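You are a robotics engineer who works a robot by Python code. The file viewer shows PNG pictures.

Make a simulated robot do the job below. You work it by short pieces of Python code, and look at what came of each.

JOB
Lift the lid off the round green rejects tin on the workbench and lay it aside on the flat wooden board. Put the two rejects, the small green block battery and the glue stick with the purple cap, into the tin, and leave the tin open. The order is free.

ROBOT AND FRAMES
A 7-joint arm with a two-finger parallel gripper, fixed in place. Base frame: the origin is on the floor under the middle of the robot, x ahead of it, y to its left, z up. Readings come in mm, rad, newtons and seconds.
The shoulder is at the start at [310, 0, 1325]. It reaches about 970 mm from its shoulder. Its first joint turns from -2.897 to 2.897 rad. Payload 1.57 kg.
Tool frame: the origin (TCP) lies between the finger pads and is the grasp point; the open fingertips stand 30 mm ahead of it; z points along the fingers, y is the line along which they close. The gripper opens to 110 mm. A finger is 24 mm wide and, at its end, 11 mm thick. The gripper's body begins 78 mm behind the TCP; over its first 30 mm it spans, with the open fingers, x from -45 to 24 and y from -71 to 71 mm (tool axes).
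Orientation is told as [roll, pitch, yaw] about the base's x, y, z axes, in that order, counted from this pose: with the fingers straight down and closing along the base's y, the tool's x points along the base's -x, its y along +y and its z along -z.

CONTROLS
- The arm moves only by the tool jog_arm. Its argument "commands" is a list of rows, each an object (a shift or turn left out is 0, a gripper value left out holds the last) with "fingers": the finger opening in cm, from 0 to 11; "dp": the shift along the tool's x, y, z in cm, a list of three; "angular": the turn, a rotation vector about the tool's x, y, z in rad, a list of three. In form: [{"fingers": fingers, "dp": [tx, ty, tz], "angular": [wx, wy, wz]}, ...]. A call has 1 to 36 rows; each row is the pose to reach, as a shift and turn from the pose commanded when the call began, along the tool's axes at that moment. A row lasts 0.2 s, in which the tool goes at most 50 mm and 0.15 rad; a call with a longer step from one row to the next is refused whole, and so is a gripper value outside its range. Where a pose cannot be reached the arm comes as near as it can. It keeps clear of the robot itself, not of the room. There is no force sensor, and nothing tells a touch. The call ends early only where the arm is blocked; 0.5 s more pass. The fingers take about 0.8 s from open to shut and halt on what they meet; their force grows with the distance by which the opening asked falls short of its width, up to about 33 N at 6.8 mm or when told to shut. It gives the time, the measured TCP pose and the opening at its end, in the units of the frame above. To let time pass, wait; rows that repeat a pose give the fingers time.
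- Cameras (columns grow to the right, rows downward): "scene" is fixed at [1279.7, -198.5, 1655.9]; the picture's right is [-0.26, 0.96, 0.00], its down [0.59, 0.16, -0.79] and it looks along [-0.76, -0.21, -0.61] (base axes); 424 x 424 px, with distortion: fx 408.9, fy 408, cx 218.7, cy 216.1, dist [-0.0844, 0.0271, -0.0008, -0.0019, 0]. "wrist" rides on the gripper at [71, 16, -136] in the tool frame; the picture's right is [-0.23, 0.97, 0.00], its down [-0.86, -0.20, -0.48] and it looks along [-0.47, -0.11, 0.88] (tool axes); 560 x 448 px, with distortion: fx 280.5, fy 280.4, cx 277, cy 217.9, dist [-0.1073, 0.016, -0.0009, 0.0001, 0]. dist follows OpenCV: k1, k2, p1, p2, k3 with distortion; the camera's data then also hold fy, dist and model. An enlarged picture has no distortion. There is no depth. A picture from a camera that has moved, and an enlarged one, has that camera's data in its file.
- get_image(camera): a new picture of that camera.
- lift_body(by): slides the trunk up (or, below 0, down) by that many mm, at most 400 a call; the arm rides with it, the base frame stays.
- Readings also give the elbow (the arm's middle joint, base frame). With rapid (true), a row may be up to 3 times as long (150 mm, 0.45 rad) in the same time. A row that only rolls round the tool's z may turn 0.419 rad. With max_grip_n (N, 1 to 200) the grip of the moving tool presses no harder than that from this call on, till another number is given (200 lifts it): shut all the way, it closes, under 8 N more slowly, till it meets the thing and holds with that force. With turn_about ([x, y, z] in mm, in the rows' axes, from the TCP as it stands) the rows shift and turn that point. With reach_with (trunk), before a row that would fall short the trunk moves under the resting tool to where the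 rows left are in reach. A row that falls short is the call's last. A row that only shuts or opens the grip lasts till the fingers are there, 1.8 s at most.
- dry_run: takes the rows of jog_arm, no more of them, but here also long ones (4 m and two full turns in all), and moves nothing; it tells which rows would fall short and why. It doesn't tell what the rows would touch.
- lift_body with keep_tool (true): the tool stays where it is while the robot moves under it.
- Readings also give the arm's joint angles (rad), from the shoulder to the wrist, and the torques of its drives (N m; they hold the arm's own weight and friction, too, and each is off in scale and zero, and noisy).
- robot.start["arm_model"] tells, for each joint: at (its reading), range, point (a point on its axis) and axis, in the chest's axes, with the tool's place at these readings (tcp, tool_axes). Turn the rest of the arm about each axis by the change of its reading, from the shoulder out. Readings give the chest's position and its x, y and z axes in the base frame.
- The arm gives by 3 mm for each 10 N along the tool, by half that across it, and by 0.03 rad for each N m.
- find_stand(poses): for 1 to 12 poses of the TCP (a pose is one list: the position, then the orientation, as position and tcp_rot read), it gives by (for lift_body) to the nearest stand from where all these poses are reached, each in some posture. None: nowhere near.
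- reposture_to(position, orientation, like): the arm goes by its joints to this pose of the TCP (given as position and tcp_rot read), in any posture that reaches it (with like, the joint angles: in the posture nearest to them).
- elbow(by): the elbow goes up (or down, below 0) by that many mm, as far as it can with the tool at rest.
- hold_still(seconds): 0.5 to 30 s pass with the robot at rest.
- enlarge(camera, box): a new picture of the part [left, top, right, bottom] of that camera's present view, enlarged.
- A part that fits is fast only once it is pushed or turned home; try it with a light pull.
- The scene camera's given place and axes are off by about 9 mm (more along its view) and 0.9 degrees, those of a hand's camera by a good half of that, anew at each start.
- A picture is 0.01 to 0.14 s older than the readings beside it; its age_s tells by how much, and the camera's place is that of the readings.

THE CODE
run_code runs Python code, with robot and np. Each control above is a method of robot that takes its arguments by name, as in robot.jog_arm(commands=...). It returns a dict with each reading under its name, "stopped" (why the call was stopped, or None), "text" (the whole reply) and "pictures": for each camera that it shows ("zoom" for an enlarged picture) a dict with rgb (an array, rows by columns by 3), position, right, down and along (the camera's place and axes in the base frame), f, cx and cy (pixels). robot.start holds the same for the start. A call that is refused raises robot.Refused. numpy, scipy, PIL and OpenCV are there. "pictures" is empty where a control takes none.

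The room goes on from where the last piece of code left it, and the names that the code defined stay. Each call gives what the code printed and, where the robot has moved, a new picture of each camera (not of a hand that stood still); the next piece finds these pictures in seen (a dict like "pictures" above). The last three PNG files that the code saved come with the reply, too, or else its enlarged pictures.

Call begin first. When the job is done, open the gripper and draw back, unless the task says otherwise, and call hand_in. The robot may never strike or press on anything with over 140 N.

Request:
begin()

```text
The code runs in /workdir/runs/start0.
clock: 0.0
position: [691.1, -73.6, 1180.2]
tcp_rot: [0.0, -0.001, 0.002]
grip_width: 109.8
joint angles: [1.183, 1.63, -1.309, 2.189, -1.368, 1.749, -2.11]
joint torques: [-1.19, 14.68, 8.23, -0.76, -0.11, -0.04, 0.1]
elbow: [486.4, -336.5, 1360.1]
trunk travel left (down, up): [-500.0, 110.0]
chest position: [310.3, -0.2, 1324.1]
chest axes: [[1.0, 0.0002, -0.0006], [-0.0002, 1.0, 0.0004], [0.0006, -0.0004, 1.0]]
at 0 s; pictures: scene, wrist
```

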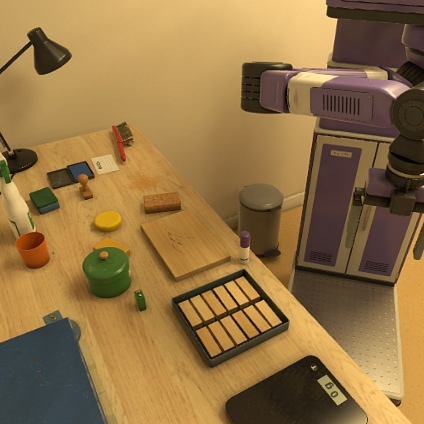

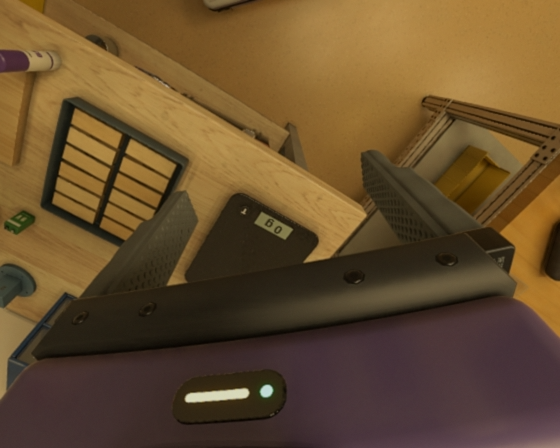

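```python
import pprint
s=robot.start
for k,v in s.items():
    if k not in('pictures',): print(k, v)
for c,p in s['pictures'].items():
    print(c,{k:v for k,v in p.items() if k!='rgb'})
r=robot.enlarge(camera='scene',box=[60,180,270,390])
print({k:v for k,v in r['pictures']['zoom'].items() if k!='rgb'}, r['pictures']['zoom']['rgb'].shape)
r=robot.enlarge(camera='scene',box=[75,230,165,320])
r=robot.enlarge(camera='scene',box=[200,210,280,290])
```

```text
stopped None
text clock: 0.0
position: [691.1, -73.6, 1180.2]
tcp_rot: [0.0, -0.001, 0.002]
grip_width: 109.8
joint angles: [1.183, 1.63, -1.309, 2.189, -1.368, 1.749, -2.11]
joint torques: [-1.19, 14.68, 8.23, -0.76, -0.11, -0.04, 0.1]
elbow: [486.4, -336.5, 1360.1]
trunk travel left (down, up): [-500.0, 110.0]
chest position: [310.3, -0.2, 1324.1]
chest axes: [[1.0, 0.0002, -0.0006], [-0.0002, 1.0, 0.0004], [0.0006, -0.0004, 1.0]]
clock 0.0
position [691.1, -73.6, 1180.2]
tcp_rot [0.0, -0.001, 0.002]
grip_width 109.8
joint angles [1.183, 1.63, -1.309, 2.189, -1.368, 1.749, -2.11]
joint torques [-1.19, 14.68, 8.23, -0.76, -0.11, -0.04, 0.1]
elbow [486.4, -336.5, 1360.1]
trunk travel left (down, up) [-500.0, 110.0]
chest position [310.3, -0.2, 1324.1]
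chest axes [[1.0, 0.0002, -0.0006], [-0.0002, 1.0, 0.0004], [0.0006, -0.0004, 1.0]]
arm_model {'at': [1.18281, 1.63066, -1.3083, 2.18794, -1.36747, 1.7483, -2.11063], 'range': [[-2.86234, 2.86234], [-1.46608, 2.16421], [-2.56563, 2.56563], [0.03491, 2.56563], [-2.86234, 2.86234], [-2.00713, 2.00713], [-3.00197, 3.00197]], 'point': [[-0.8, 0.6, 100.9], [-0.7, 0.6, 0.9], [42.5, -105.2, 7.9], [177.1, -337.6, 33.9], [263.1, -266.4, 60.6], [379.5, -72.1, 101.2], [379.5, -72.1, 31.2]], 'axis': [[0.0006, -0.0004, -1.0], [-0.9257, -0.3784, -0.0004], [0.3777, -0.924, 0.0604], [-0.2626, -0.0443, 0.9639], [0.5056, 0.8445, 0.1765], [-0.8579, 0.5137, -0.0006], [0.0005, -0.0004, -1.0]], 'slides': [False, False, False, False, False, False, False], 'tcp': [379.6, -72.2, -141.8], 'tool_axes': [[-1.0, -0.0003, -0.0005], [-0.0003, 1.0, -0.0004], [0.0005, -0.0004, -1.0]]}
scene {'position': array([1279.7, -198.5, 1655.9]), 'right': array([-0.2641,  0.9645,  0.    ]), 'down': array([ 0.5917,  0.162 , -0.7898]), 'along': array([-0.7617, -0.2086, -0.6134]), 'f': 408.9, 'cx': 218.7, 'cy': 216.1, 'fy': 408.0, 'dist': array([-0.0844,  0.0271, -0.0008, -0.0019,  0.    ]), 'model': 'radial', 'age_s': 0.11}
wrist {'position': array([ 618.2,  -57.5, 1315.7]), 'right': array([ 2.267e-01,  9.739e-01, -6.000e-04]), 'down': array([ 0.856 , -0.1989,  0.4773]), 'along': array([ 0.4647, -0.1087, -0.8787]), 'f': 280.5, 'cx': 277.0, 'cy': 217.9, 'fy': 280.4, 'dist': array([-1.073e-01,  1.600e-02, -9.000e-04,  1.000e-04,  0.000e+00]), 'model': 'radial', 'age_s': 0.094}
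{'position': array([1279.7, -198.5, 1655.9]), 'right': array([-0.2641,  0.9645,  0.    ]), 'down': array([ 0.5917,  0.162 , -0.7898]), 'along': array([-0.7617, -0.2086, -0.6134]), 'f': 804.6, 'cx': 320.3, 'cy': 71.9, 'age_s': 0.11} (424, 424, 3)
at 0 s; pictures: 002_zoom.png, 003_zoom.png, 004_zoom.png
```

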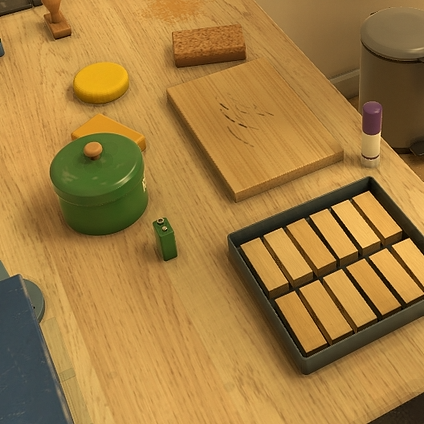

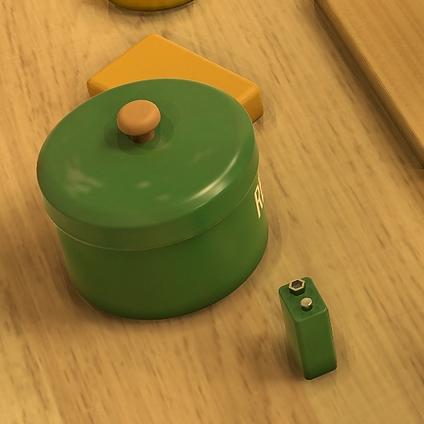

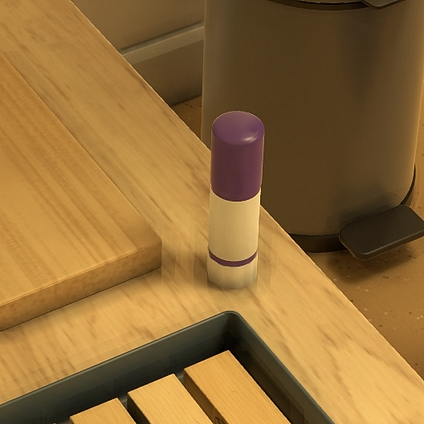

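```python
import cv2
from scipy.spatial.transform import Rotation as Rot
from PIL import Image
np.set_printoptions(precision=3,suppress=True)
def ray(p,u,v):
    fy=p.get('fy',p['f'])
    if 'dist' in p:
        K=np.array([[p['f'],0,p['cx']],[0,fy,p['cy']],[0,0,1.]])
        x,y=cv2.undistortPointsIter(np.array([[[u,v]]],float),K,np.array(p['dist']),None,None,(3,100,1e-9))[0,0]
    else: x,y=(u-p['cx'])/p['f'],(v-p['cy'])/fy
    d=p['right']*x+p['down']*y+p['along']
    return np.array(p['position'],float),d/np.linalg.norm(d)
def onz(p,u,v,z):
    o,d=ray(p,u,v); return o+d*(z-o[2])/d[2]
def tri(*obs):
    A=np.zeros((3,3));b=np.zeros(3);rs=[ray(*o) for o in obs]
    for o,d in rs:
        M=np.eye(3)-np.outer(d,d);A+=M;b+=M@o
    X=np.linalg.solve(A,b)
    return X,[round(float(np.linalg.norm(np.cross(X-o,d))),1) for o,d in rs]
def proj(p,X):
    X=np.atleast_2d(X)-p['position']
    c=np.stack([X@p['right'],X@p['down'],X@p['along']],1)
    K=np.array([[p['f'],0,p['cx']],[0,p.get('fy',p['f']),p['cy']],[0,0,1.]])
    return cv2.projectPoints(c.astype(float),np.zeros(3),np.zeros(3),K,np.array(p.get('dist',np.zeros(5)),float))[0][:,0]
R0=np.diag([-1.,1,-1])
def Rof(rpy): return Rot.from_euler('xyz',rpy).as_matrix()@R0
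def rpyof(R): return Rot.from_matrix(R@R0.T).as_euler('xyz')
S0=robot.start['pictures']['scene'];W0=robot.start['pictures']['wrist']
print(tri((S0,244,263),(W0,57,62)))
print(tri((S0,243.5,271),(W0,72,98)))
print(tri((S0,289,320),(W0,188,161)))
print(tri((S0,311,356),(W0,238,194)))
print(tri((S0,139,292),(W0,11,226)))
def save(p,name,scale=2,box=None):
    im=Image.fromarray(p['rgb'])
    if box: im=im.crop(box)
    im.resize((int(im.width*scale),int(im.height*scale)),Image.LANCZOS).save(name)
save(S0,'s.png',2.5);save(W0,'w.png',2)
```

```text
(array([ 531.406, -337.712,  917.056]), [3.5, 3.5])
(array([ 580.537, -327.859,  936.424]), [1.7, 1.7])
(array([ 702.236, -201.125,  939.085]), [3.4, 3.4])
(array([ 771.868, -147.559,  926.97 ]), [6.2, 6.2])
(array([ 725.474, -538.204,  952.228]), [0.3, 0.3])
at 0 s; pictures: s.png, w.png
```

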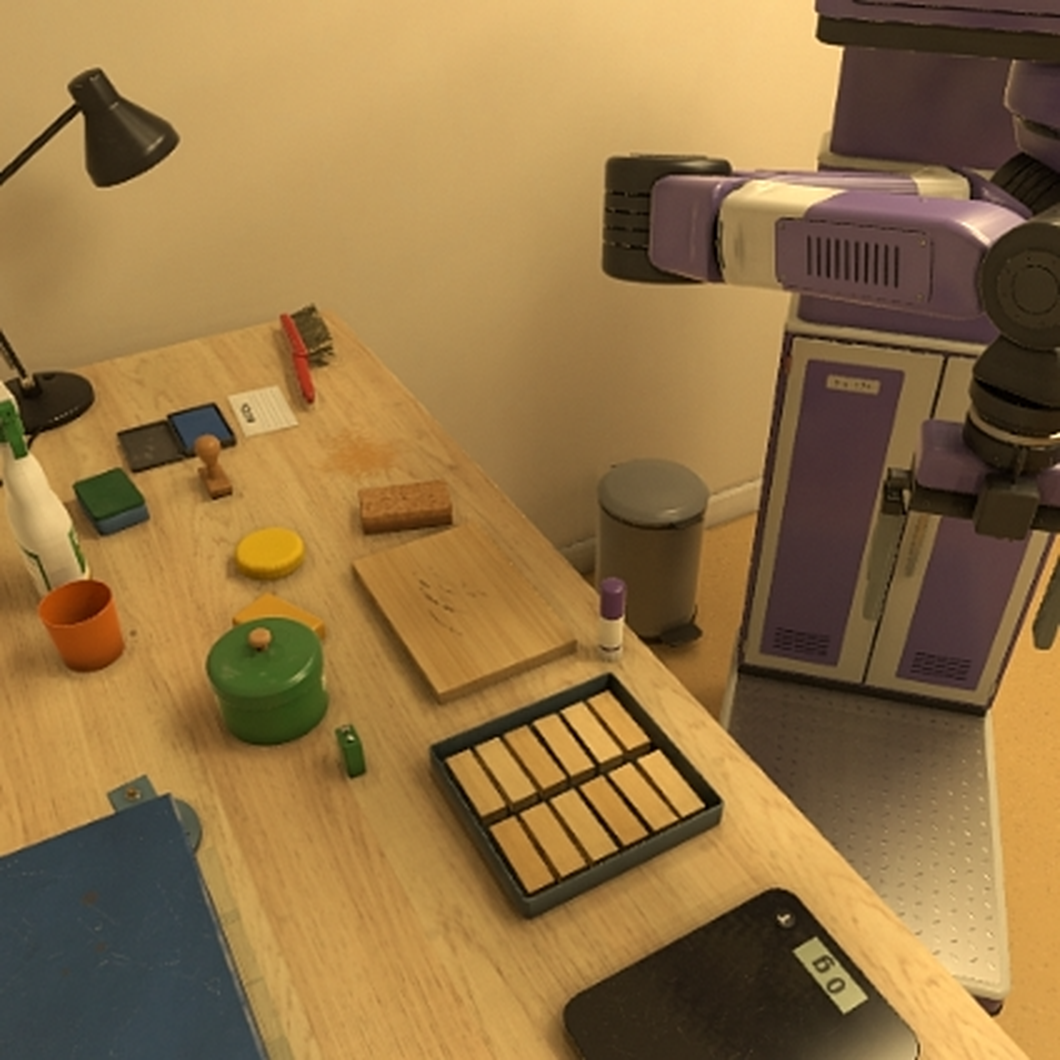

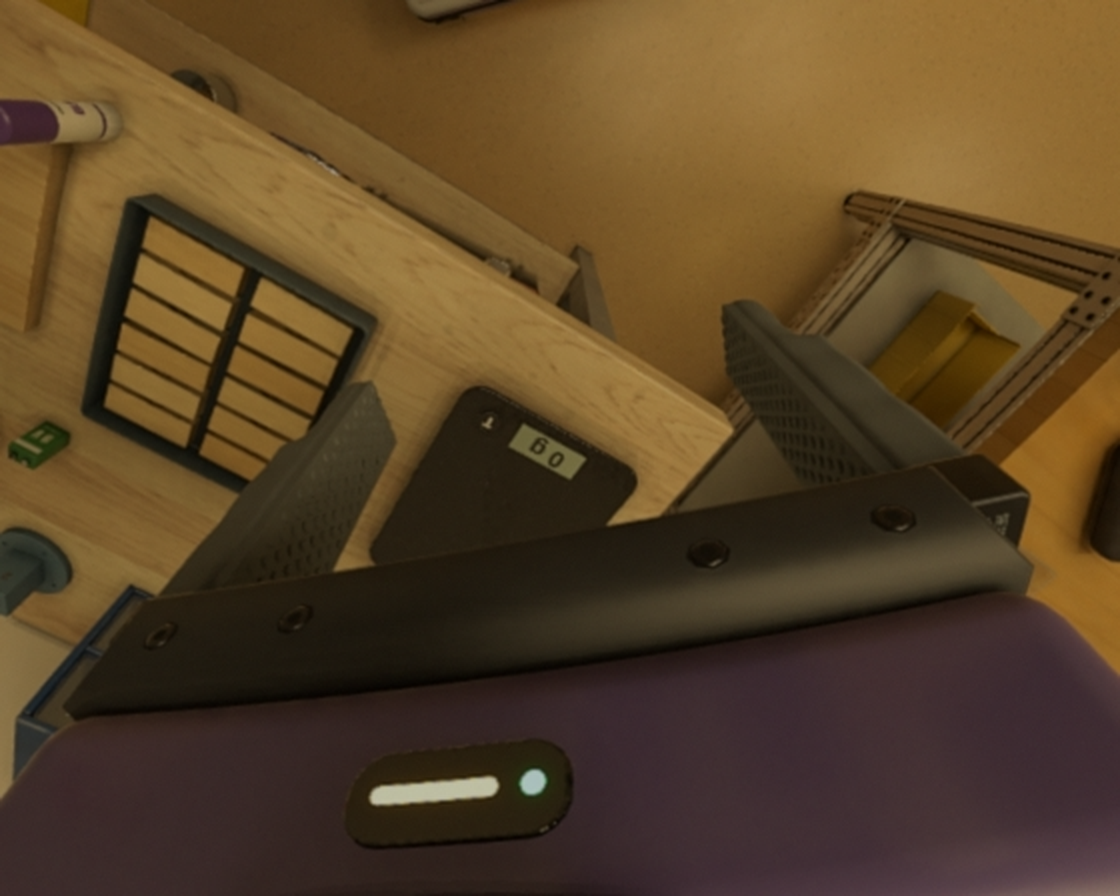

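```python
for n,(u,v,z) in dict(glue=(244,262,910),bat=(142,308,910),tin=(109,284,910),knob=(104,255,1010),b1=(141.5,225,925),b2=(176.5,276,925),b3=(230,256,925),b4=(189,209,925),cup=(36,260,910),spray=(25,232,910),lamp=(20,160,910),lamph=(50,58,1250),blue1=(67,318,1100),blue2=(104,423,1100),blueb=(66,334,910),cork=(162,204,920),yel=(108,223,920)).items():
    print(n,onz(S0,u,v,z))
cur=dict(robot.start)
def state(r):
    global cur
    cur=r
    print('pos',r['position'],'rot',r['tcp_rot'],'grip',r['grip_width'],'stopped',r['stopped'],'t',r['clock'])
    print('  q',r['joint angles'],'elbow',r['elbow'],'chest',r['chest position'])
def rows_to(P,R,fingers=None,step=35,astep=0.12,start=None):
    P0,Rc=(np.array(cur['position']),Rof(cur['tcp_rot'])) if start is None else start
    dp=Rc.T@(np.array(P,float)-P0); w=Rot.from_matrix(Rc.T@R).as_rotvec()
    n=max(1,int(np.ceil(max(np.linalg.norm(dp)/step,np.linalg.norm(w)/astep))))
    rows=[]
    for i in range(1,n+1):
        r={'dp':list(map(float,dp*i/n/10)),'angular':list(map(float,w*i/n))}
        if fingers is not None: r['fingers']=fingers
        rows.append(r)
    return rows
for P,yaw in [([640,-560,1180],0),([640,-560,1180],-0.8),([640,-560,1180],-1.5),([660,-630,1000],-1.0),([500,-470,1150],-1.0)]:
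    print(P,yaw,robot.dry_run(commands=rows_to(P,Rof([0,0,yaw])))['text'])
```

```text
glue [ 524.285 -337.104  910.   ]
bat [ 736.077 -531.507  910.   ]
tin [ 688.599 -640.45   910.   ]
knob [ 688.969 -634.413 1010.   ]
b1 [ 469.888 -647.581  925.   ]
b2 [ 631.325 -483.465  925.   ]
b3 [ 527.272 -374.19   925.   ]
b4 [ 362.124 -541.58   925.   ]
cup [ 664.56  -868.032  910.   ]
spray [ 572.872 -969.156  910.   ]
lamp [  221.015 -1248.775   910.   ]
lamph [   83.947 -1116.689  1250.   ]
blue1 [ 929.871 -560.835 1100.   ]
blue2 [1074.955 -416.189 1100.   ]
blueb [ 849.816 -663.241  910.   ]
cork [ 353.399 -631.662  920.   ]
yel [ 481.694 -748.08   920.   ]
[640, -560, 1180] 0 would fall short: row 9, 10, 11, 12, 13, 14 (row 9: joint 7 at its end (1 is at the shoulder); short by 7.0 mm and 0.0 rad; another posture of the arm reaches the last pose; with reach_with the robot looks for a place from which the rows are in reach)
[640, -560, 1180] -0.8 every row is in reach
[640, -560, 1180] -1.5 every row is in reach
[660, -630, 1000] -1.0 every row is in reach
[500, -470, 1150] -1.0 every row is in reach
at 0 s; pictures: scene, wrist
```

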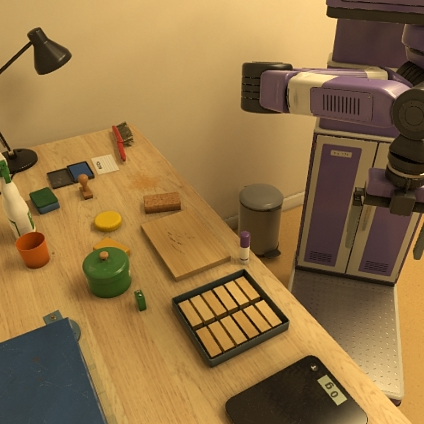

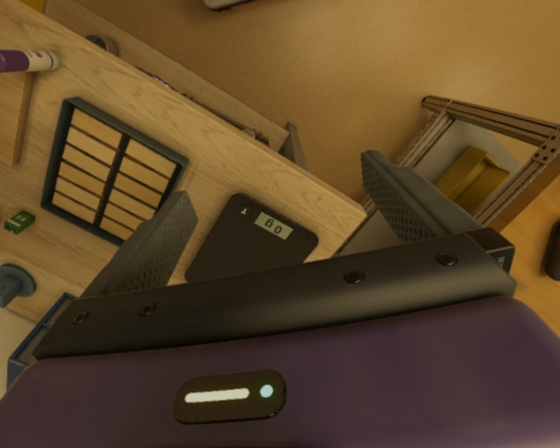

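```python
views=[]
cmdpose=None
def go(P,R,fingers=None,step=35,astep=0.12,**kw):
    # shifts are from the last commanded pose
    global cmdpose
    if np.shape(R)==(3,): R=Rof(R)
    st=(np.array(cur['position']),Rof(cur['tcp_rot'])) if cmdpose is None else cmdpose
    rows=rows_to(P,R,fingers,step,astep,start=st)
    d=robot.dry_run(commands=rows)['text']
    if 'every row is in reach' not in d:
        print('NOT MOVED',d); return None
    r=robot.jog_arm(commands=rows,**kw)
    state(r)
    cmdpose=None
    return r
def snap():
    p=robot.get_image(camera='wrist')['pictures']['wrist']
    p=dict(p);p['tcp']=np.array(cur['position']);p['R']=Rof(cur['tcp_rot'])
    views.append(p);print('view',len(views)-1);return p
go([620,-370,1200],[0,0,-0.8])
p=snap();save(p,'w.png',2)
```

```text
pos [621.3, -370.5, 1201.0] rot [0.003, 0.005, -0.8] grip 109.8 stopped None t 2.3
  q [1.738, 1.716, -1.381, 1.845, -1.372, 1.712, -2.204] elbow [285.5, -374.9, 1387.7] chest [310.1, 0.1, 1326.2]
view 0
at 2 s; pictures: scene, wrist, w.png
```

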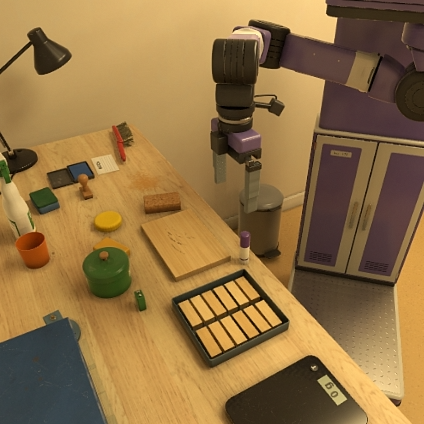

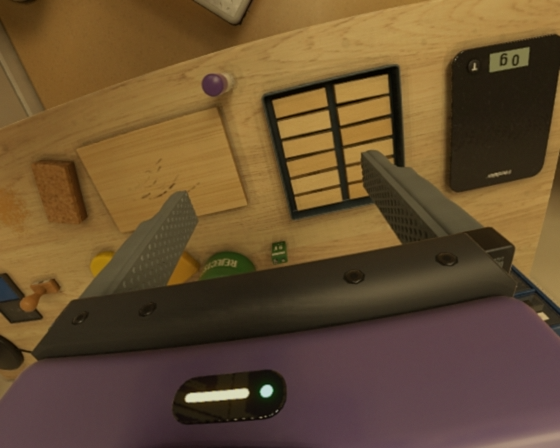

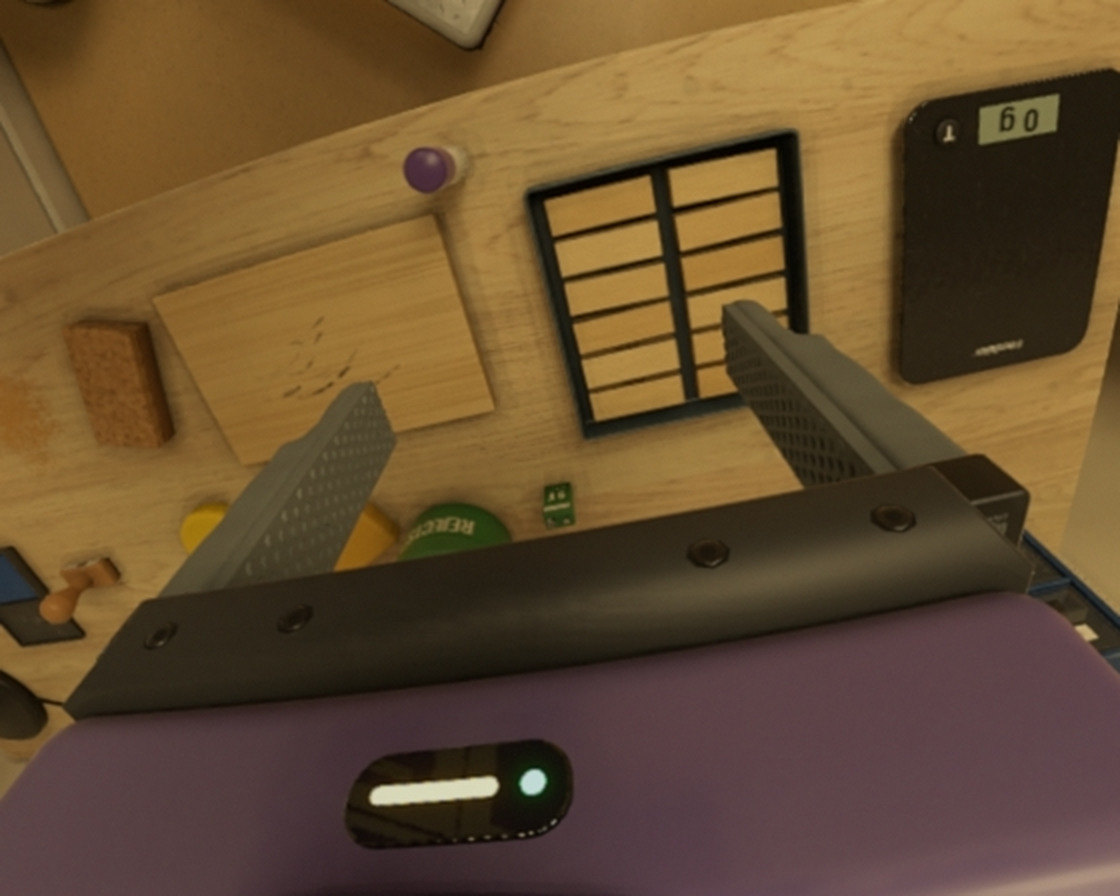

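```python
go([670,-560,1200],[0,0,-0.8])
p=snap();save(p,'w.png',2)
```

```text
pos [664.9, -559.4, 1201.8] rot [-0.002, -0.005, -0.803] grip 109.8 stopped None t 4.6
  q [1.471, 1.723, -1.473, 0.986, -1.501, 1.731, -2.812] elbow [384.0, -372.2, 1390.5] chest [310.2, -0.2, 1326.2]
view 1
at 5 s; pictures: scene, wrist, w.png
```

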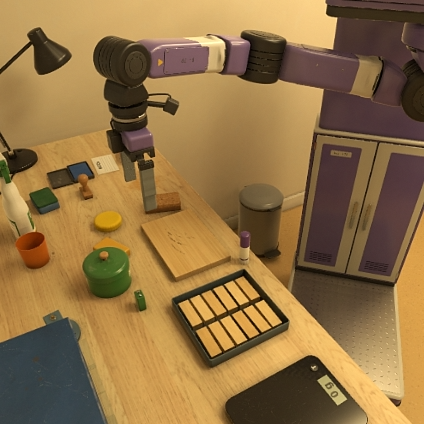

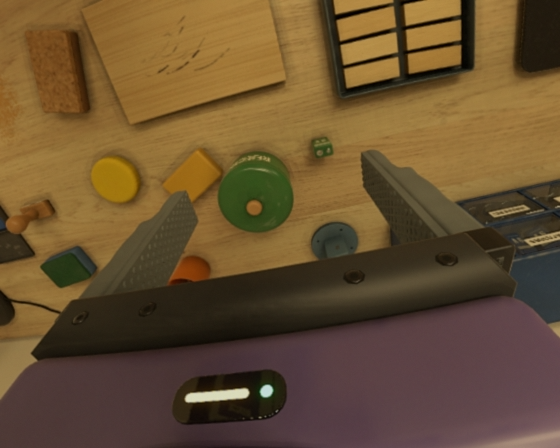

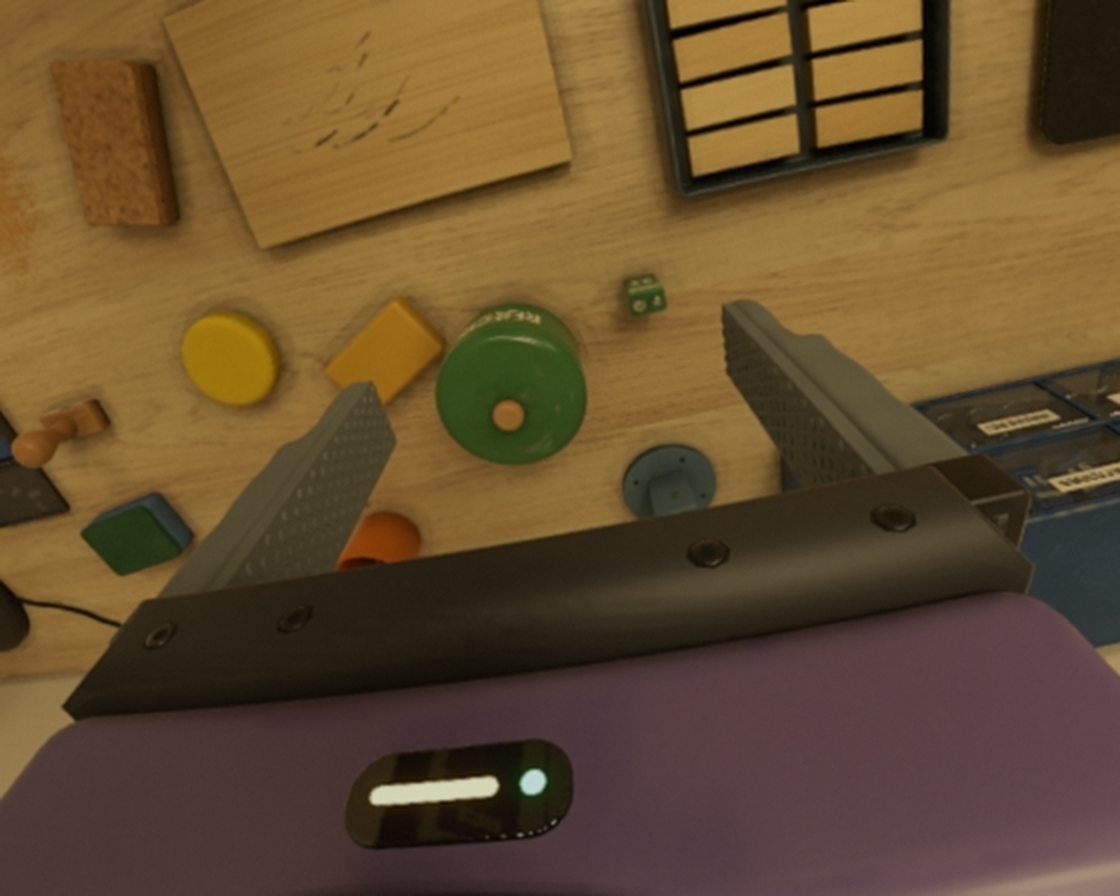

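```python
V0,V1=views
print('knob',tri((S0,104,254.5),(V1,254.3,207.6)))
print('board',tri((V0,247,205),(V1,285,80.5)),tri((V0,77,149),(V1,82,9)),tri((V0,121.5,232),(V1,130.5,123.5)))
print('board s',tri((S0,176.5,277),(V1,285,80.5)),tri((S0,141.5,225),(V1,130.5,123.5)))
print('tray',tri((V0,293,218),(V1,341,97)),tri((S0,172.5,298),(V1,341,97)))
print('glue',tri((S0,244.8,233),(V0,213,85)))
print('bat',tri((S0,139,292.5),(V1,323.3,151.5)),tri((V0,280,259),(V1,323.3,151.5)))
z=robot.enlarge(camera='wrist',box=[205,125,345,245])
Z1=z['pictures']['zoom'];print(Z1['rgb'].shape)
```

```text
knob (array([ 684.132, -645.487, 1008.567]), [7.9, 7.9])
board (array([ 642.782, -504.086,  920.321]), [1.0, 1.0]) (array([ 361.443, -557.277,  916.169]), [0.0, 0.0]) (array([ 471.611, -670.718,  914.885]), [1.1, 1.1])
board s (array([ 639.244, -492.932,  925.854]), [11.6, 11.6]) (array([ 477.867, -653.15 ,  932.781]), [9.4, 9.4])
tray (array([ 718.364, -481.909,  929.927]), [1.7, 1.7]) (array([ 714.356, -472.689,  938.588]), [9.9, 9.9])
glue (array([ 529.152, -345.897, 1013.228]), [7.8, 7.8])
bat (array([ 732.097, -544.471,  957.216]), [9.2, 9.2]) (array([ 737.509, -555.655,  943.77 ]), [1.6, 1.6])
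(445, 560, 3)
at 5 s; pictures: 019_zoom.png
```

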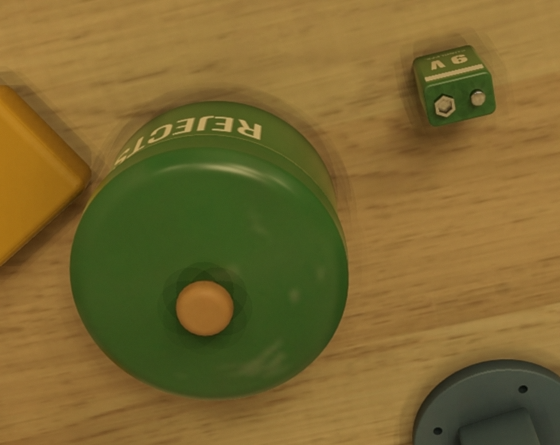

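```python
go([660,-600,1190],[0,0,-1.6]);p=snap();save(p,'w2.png',1.5)
go([610,-600,1190],[0,0,-2.5]);p=snap();save(p,'w3.png',1.5)
go([580,-520,1130],[0,0,-1.7]);p=snap();save(p,'w4.png',1.5)
```

```text
pos [662.4, -599.7, 1189.2] rot [0.001, 0.006, -1.597] grip 109.8 stopped None t 6.4
  q [1.367, 1.714, -1.517, 0.689, -1.517, 1.719, -2.213] elbow [424.1, -361.0, 1384.5] chest [310.3, -0.3, 1326.1]
view 2
pos [608.8, -599.5, 1188.9] rot [0.004, -0.008, -2.507] grip 109.8 stopped None t 8.4
  q [1.555, 1.721, -1.517, 0.949, -1.489, 1.702, -1.232] elbow [353.3, -376.1, 1387.0] chest [310.1, -0.3, 1326.2]
view 3
pos [581.4, -520.1, 1130.8] rot [-0.004, 0.001, -1.697] grip 109.8 stopped None t 10.3
  q [1.775, 1.637, -1.518, 1.464, -1.51, 1.632, -1.752] elbow [270.4, -381.6, 1354.3] chest [310.1, -0.2, 1326.2]
view 4
at 10 s; pictures: scene, wrist, w2.png, w3.png, w4.png
```

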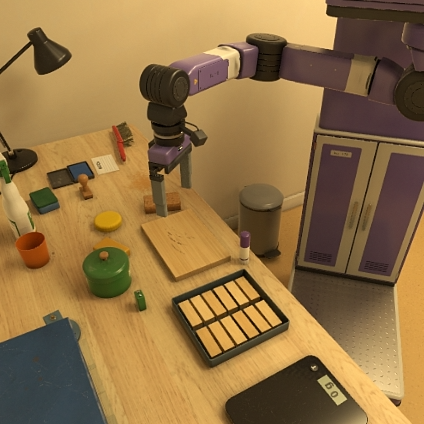

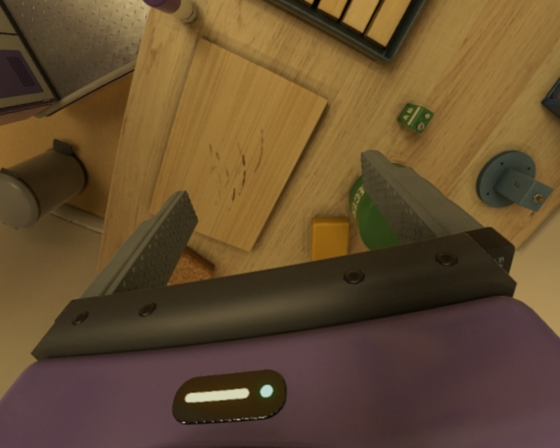

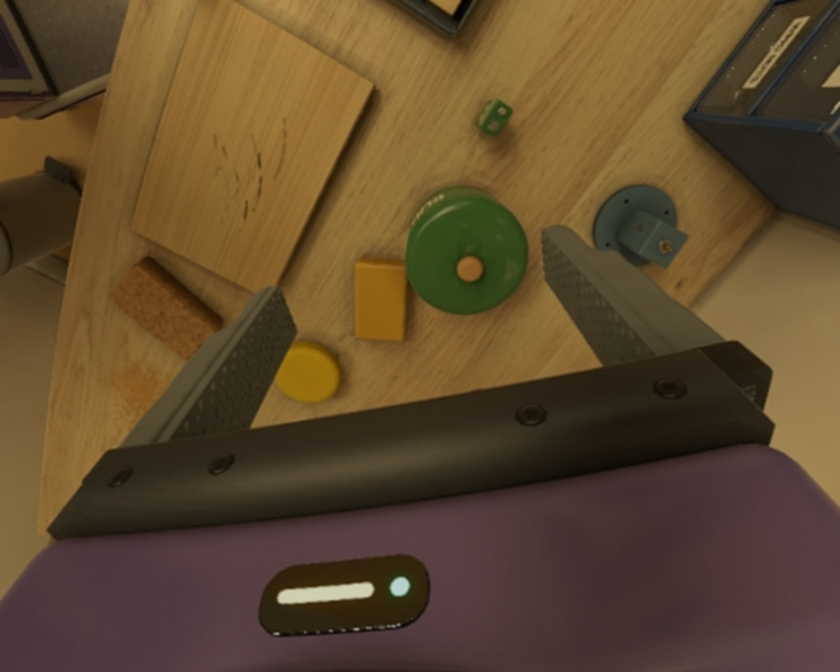

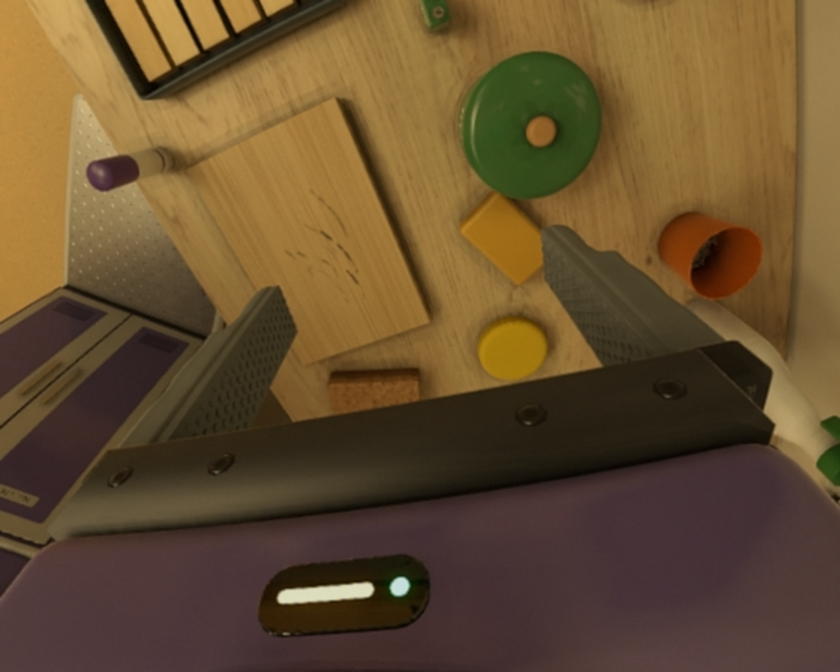

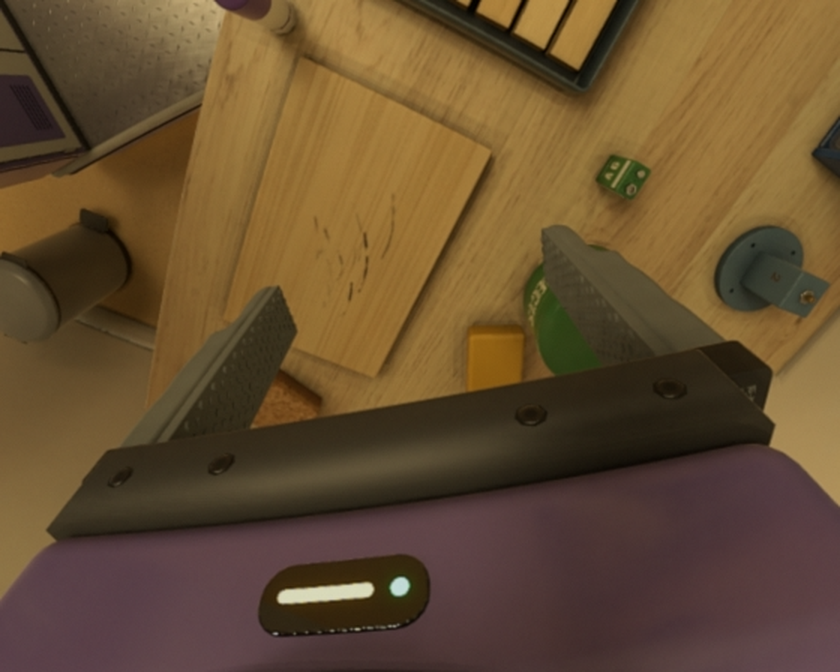

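```python
mask=np.full((448,560),255,np.uint8)
cv2.fillPoly(mask,[np.array([[0,448],[0,380],[25,350],[68,292],[135,220],[178,183],[196,188],[205,220],[180,278],[395,245],[352,185],[355,144],[385,144],[420,162],[480,222],[505,222],[522,245],[522,295],[560,325],[560,448]])],0)
def ortho(p,z=912,x0=300,y0=-850,n=700,res=1.0,m=None):
    xs=x0+np.arange(n)*res;ys=y0+np.arange(n)*res
    X,Y=np.meshgrid(xs,ys,indexing='ij')
    P=np.stack([X.ravel(),Y.ravel(),np.full(X.size,z)],1)
    c=(P-p['position']);a=c@p['along'];rr=np.hypot(c@p['right'],c@p['down'])/a
    uv=proj(p,P).astype(np.float32);uv[(a<1)|(rr>1.6)]=-100
    uv=uv.reshape(n,n,2)
    im=cv2.remap(p['rgb'],uv[...,0],uv[...,1],cv2.INTER_CUBIC)
    mm=cv2.remap(m if m is not None else np.full(p['rgb'].shape[:2],255,np.uint8),uv[...,0],uv[...,1],cv2.INTER_NEAREST)
    return im,cv2.erode(mm,np.ones((9,9))),uv
sift=cv2.SIFT_create(contrastThreshold=0.008)
def feats(p,m):
    im,mm,uv=ortho(p,m=m)
    g=cv2.cvtColor(im,cv2.COLOR_RGB2GRAY)
    k,d=sift.detectAndCompute(g,mm)
    pts=np.array([q.pt for q in k],np.float32)
    px=cv2.remap(uv,pts[:,0][None],pts[:,1][None],cv2.INTER_LINEAR)[0]
    return pts,px,d,im
F=[feats(p,mask) for p in views]
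FS=feats(S0,None)
def match(a,b,lim=25):
    out=[]
    D=np.linalg.norm(a[0][:,None]-b[0][None],axis=2)
    dd=np.sqrt(np.maximum(0,(a[2]**2).sum(1)[:,None]+(b[2]**2).sum(1)[None]-2*a[2]@b[2].T))
    dd[D>lim*3]=1e4
    for i in range(len(dd)):
        j=np.argsort(dd[i])[:2]
        if dd[i,j[0]]<0.7*dd[i,j[1]] and dd[i,j[0]]<230 and D[i,j[0]]<lim and np.argmin(dd[:,j[0]])==i: out.append((a[1][i],b[1][j[0]]))
    return out
M={}
for i in range(len(F)):
    for j in range(i+1,len(F)):
        M[i,j]=match(F[i],F[j]);print(i,j,len(M[i,j]))
    M[i,'s']=match(F[i],FS,35);print(i,'s',len(M[i,'s']))
Image.fromarray(np.vstack([np.hstack([f[3] for f in F[:3]]),np.hstack([f[3] for f in F[3:]+[FS]])])).resize((1575,1050)).save('o.png')
for p in views:
    print(p['R'].T@(p['position']-p['tcp']),p['R'].T@p['along'],p['age_s'])
```

```text
0 1 108
0 2 89
0 3 90
0 4 101
0 s 51
1 2 323
1 3 237
1 4 230
1 s 87
2 3 284
2 4 283
2 s 69
3 4 211
3 s 54
4 s 67
[  73.369   14.548 -134.992] [-0.466 -0.109  0.878] 0.097
[  71.602   16.416 -137.593] [-0.465 -0.109  0.879] 0.1
[  70.963   16.204 -136.161] [-0.466 -0.109  0.878] 0.112
[  72.77    15.928 -136.424] [-0.467 -0.108  0.877] 0.115
[  71.113   14.64  -136.889] [-0.465 -0.107  0.879] 0.101
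at 10 s; pictures: o.png
```

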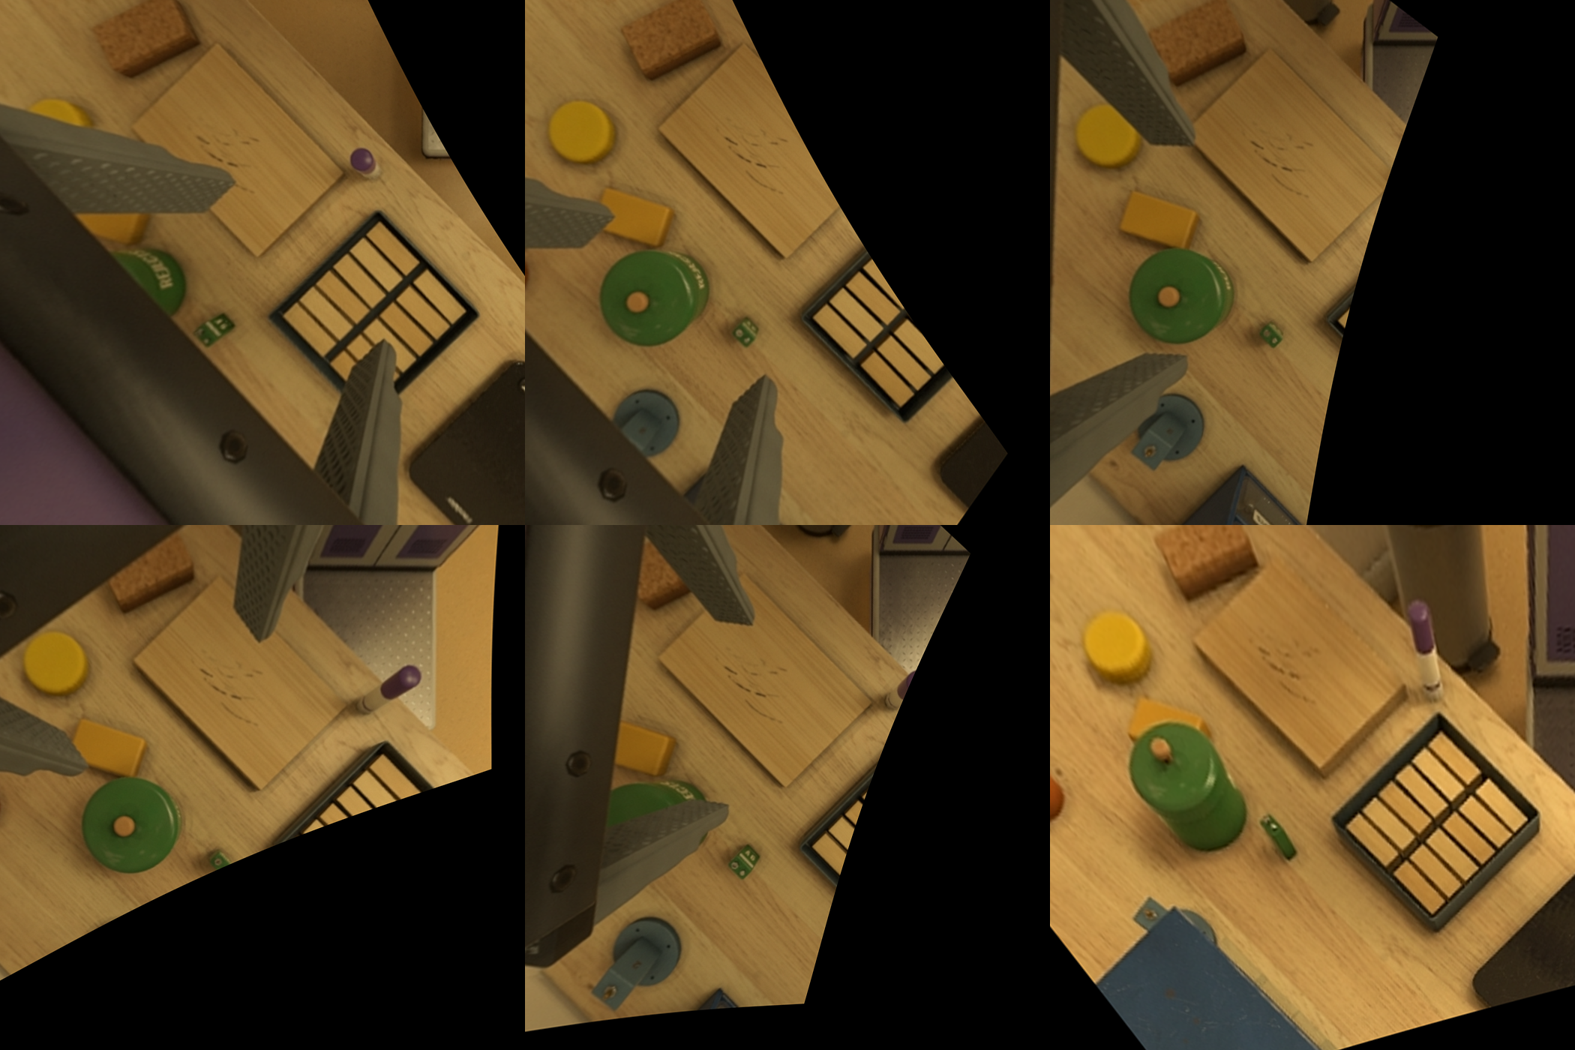

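```python
from scipy.optimize import least_squares
def camdirs(p,uv):
    K=np.array([[p['f'],0,p['cx']],[0,p.get('fy',p['f']),p['cy']],[0,0,1.]])
    n=cv2.undistortPointsIter(np.array(uv,float).reshape(-1,1,2),K,np.array(p['dist']),None,None,(3,100,1e-9))[:,0]
    d=np.c_[n,np.ones(len(n))];return d/np.linalg.norm(d,axis=1)[:,None]
def Cm(p): return np.stack([p['right'],p['down'],p['along']],1)
def corr(p,m,e=None):
    q=dict(p);C=Cm(p);pos=np.array(p['position'])+C@m[:3];C=C@Rot.from_rotvec(m[3:]/1000).as_matrix()
    if e is not None:
        pos=pos+e[:3];C=Rot.from_rotvec(e[3:]/1000).as_matrix()@C
    q['position']=pos;q['right'],q['down'],q['along']=C.T
    return q
def build():
    global MD
    MD={}
    for (i,j),m in M.items():
        if len(m)<5: continue
        a=np.array([x[0] for x in m]);b=np.array([x[1] for x in m])
        MD[i,j]=(camdirs(views[i],a),camdirs(S0 if j=='s' else views[j],b))
def cams(x):
    n=len(views)
    cs={i:corr(views[i],x[:6],x[13+6*i:19+6*i]) for i in range(n)}
    cs['s']=corr(S0,x[6:12]);return cs
def geom(cs,k):
    i,j=k;a,b=MD[k]
    d1=a@Cm(cs[i]).T;d2=b@Cm(cs[j]).T;o1=cs[i]['position'];o2=cs[j]['position']
    n=np.cross(d1,d2);nn=np.linalg.norm(n,axis=1);w=o2-o1
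    dist=(n@w)/nn
    t1=np.einsum('ij,ij->i',np.cross(w,d2),n)/nn**2
    return dist,o1+d1*t1[:,None],nn,d1,d2,o1,o2
def res(x,planar=None):
    cs=cams(x);r=[]
    for k in MD:
        dist,X,nn,d1,d2,o1,o2=geom(cs,k)
        s=1.5 if k[1]=='s' else 0.7
        r.append(dist/s)
        if planar is not None:
            r.append(((X[:,2]-x[12])*nn/s)[planar[k]])
    r=np.concatenate(r)
    r=np.sign(r)*np.sqrt(2*np.log1p(r**2/2))*0.5
    pri=[x[:3]/3.5,x[3:6]/6,x[6:9]/7,x[9:12]/10,[(x[12]-905)/30]]
    for i in range(len(views)): pri+= [x[13+6*i:16+6*i]/0.8,x[16+6*i:19+6*i]/1.5]
    return np.concatenate([r]+pri)
def fit():
    global xb,CS
    build()
    x=np.zeros(13+6*len(views));x[12]=905
    x=least_squares(res,x).x
    cs=cams(x);zs=np.concatenate([geom(cs,k)[1][:,2] for k in MD])
    h,e=np.histogram(zs,np.arange(880,960,2));print(dict(zip(e,h)))
    x[12]=e[np.argmax(h)]+1
    planar={k:np.abs(geom(cs,k)[1][:,2]-x[12])<5 for k in MD}
    s=least_squares(res,x,args=(planar,));xb=s.x;CS=cams(xb)
    sd=np.sqrt(np.diag(np.linalg.inv(s.jac.T@s.jac)))
    print('mount',xb[:6],sd[:6],'\nscene',xb[6:12],'\nz',xb[12],sd[12]);print(xb[13:].reshape(-1,6))
    for k in MD: print(k,np.median(np.abs(geom(CS,k)[0])).round(2),end='; ')
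    zs=np.concatenate([geom(CS,k)[1][:,2] for k in MD])
    h,e=np.histogram(zs,np.arange(890,940,2));print(dict(zip(map(int,e),map(int,h))))
fit()
```

```text
{np.int64(880): np.int64(1), np.int64(882): np.int64(2), np.int64(884): np.int64(0), np.int64(886): np.int64(3), np.int64(888): np.int64(6), np.int64(890): np.int64(3), np.int64(892): np.int64(7), np.int64(894): np.int64(9), np.int64(896): np.int64(14), np.int64(898): np.int64(23), np.int64(900): np.int64(42), np.int64(902): np.int64(174), np.int64(904): np.int64(542), np.int64(906): np.int64(430), np.int64(908): np.int64(52), np.int64(910): np.int64(27), np.int64(912): np.int64(21), np.int64(914): np.int64(12), np.int64(916): np.int64(19), np.int64(918): np.int64(27), np.int64(920): np.int64(34), np.int64(922): np.int64(114), np.int64(924): np.int64(309), np.int64(926): np.int64(96), np.int64(928): np.int64(43), np.int64(930): np.int64(106), np.int64(932): np.int64(56), np.int64(934): np.int64(35), np.int64(936): np.int64(13), np.int64(938): np.int64(6), np.int64(940): np.int64(6), np.int64(942): np.int64(1), np.int64(944): np.int64(0), np.int64(946): np.int64(5), np.int64(948): np.int64(4), np.int64(950): np.int64(0), np.int64(952): np.int64(1), np.int64(954): np.int64(2), np.int64(956): np.int64(1)}
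mount [  1.937   4.892   0.937  -3.676  -0.785 -10.121] [0.856 1.696 2.793 1.327 2.084 3.115] 
scene [-14.391   7.245   1.709   2.98   -9.076   2.468] 
z 906.4277557334349 3.841116433334256
[[ 0.271 -0.169 -0.012  0.281 -0.125  3.842]
 [ 0.111 -0.034 -1.837  0.126 -0.052 -1.864]
 [-0.2    0.824  0.752  0.796  0.992 -0.28 ]
 [-0.44  -0.243  0.245 -0.388 -0.023  0.678]
 [ 0.168 -0.208  0.94  -0.882  0.211 -1.833]]
(0, 1) 0.36; (0, 2) 0.24; (0, 3) 0.48; (0, 4) 0.43; (0, 's') 0.77; (1, 2) 0.37; (1, 3) 0.48; (1, 4) 0.37; (1, 's') 0.33; (2, 3) 0.29; (2, 4) 0.41; (2, 's') 0.41; (3, 4) 0.42; (3, 's') 0.38; (4, 's') 0.41; {890: 5, 892: 3, 894: 7, 896: 11, 898: 14, 900: 21, 902: 66, 904: 370, 906: 671, 908: 114, 910: 33, 912: 23, 914: 17, 916: 19, 918: 10, 920: 29, 922: 54, 924: 180, 926: 261, 928: 65, 930: 39, 932: 73, 934: 90, 936: 31}
at 10 s; pictures: none, as the robot has not moved
```

```python
def Rt(yaw,rx=0,ry=0): return Rof([0,0,yaw])@Rot.from_rotvec([rx,ry,0]).as_matrix()
go([600,-500,1150],Rt(-1.2,0,0.4));p=snap();save(p,'w2.png',1.5)
go([560,-440,1150],Rt(-1.2,0.4,0));p=snap();save(p,'w3.png',1.5)
go([540,-440,1150],Rt(-1.2,-0.3,-0.25));p=snap();save(p,'w4.png',1.5)
```

```text
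pos [599.1, -499.9, 1151.7] rot [0.005, 0.396, -1.193] grip 109.8 stopped None t 12.6
  q [1.532, 1.688, -1.649, 0.988, -1.18, 1.88, -2.459] elbow [360.8, -377.8, 1372.6] chest [309.3, -1.6, 1329.2]
view 5
pos [560.1, -440.2, 1150.6] rot [-0.404, 0.001, -1.201] grip 109.8 stopped None t 14.1
  q [1.649, 1.916, -1.796, 1.716, -1.398, 1.686, -1.943] elbow [322.4, -365.0, 1446.1] chest [310.7, -0.6, 1327.9]
view 6
pos [538.8, -439.8, 1149.6] rot [0.314, -0.245, -1.241] grip 109.8 stopped None t 16.0
  q [2.196, 1.695, -1.529, 2.066, -1.518, 1.161, -2.051] elbow [121.4, -330.8, 1377.5] chest [310.5, -0.4, 1328.0]
view 7
at 16 s; pictures: scene, wrist, w2.png, w3.png, w4.png
```

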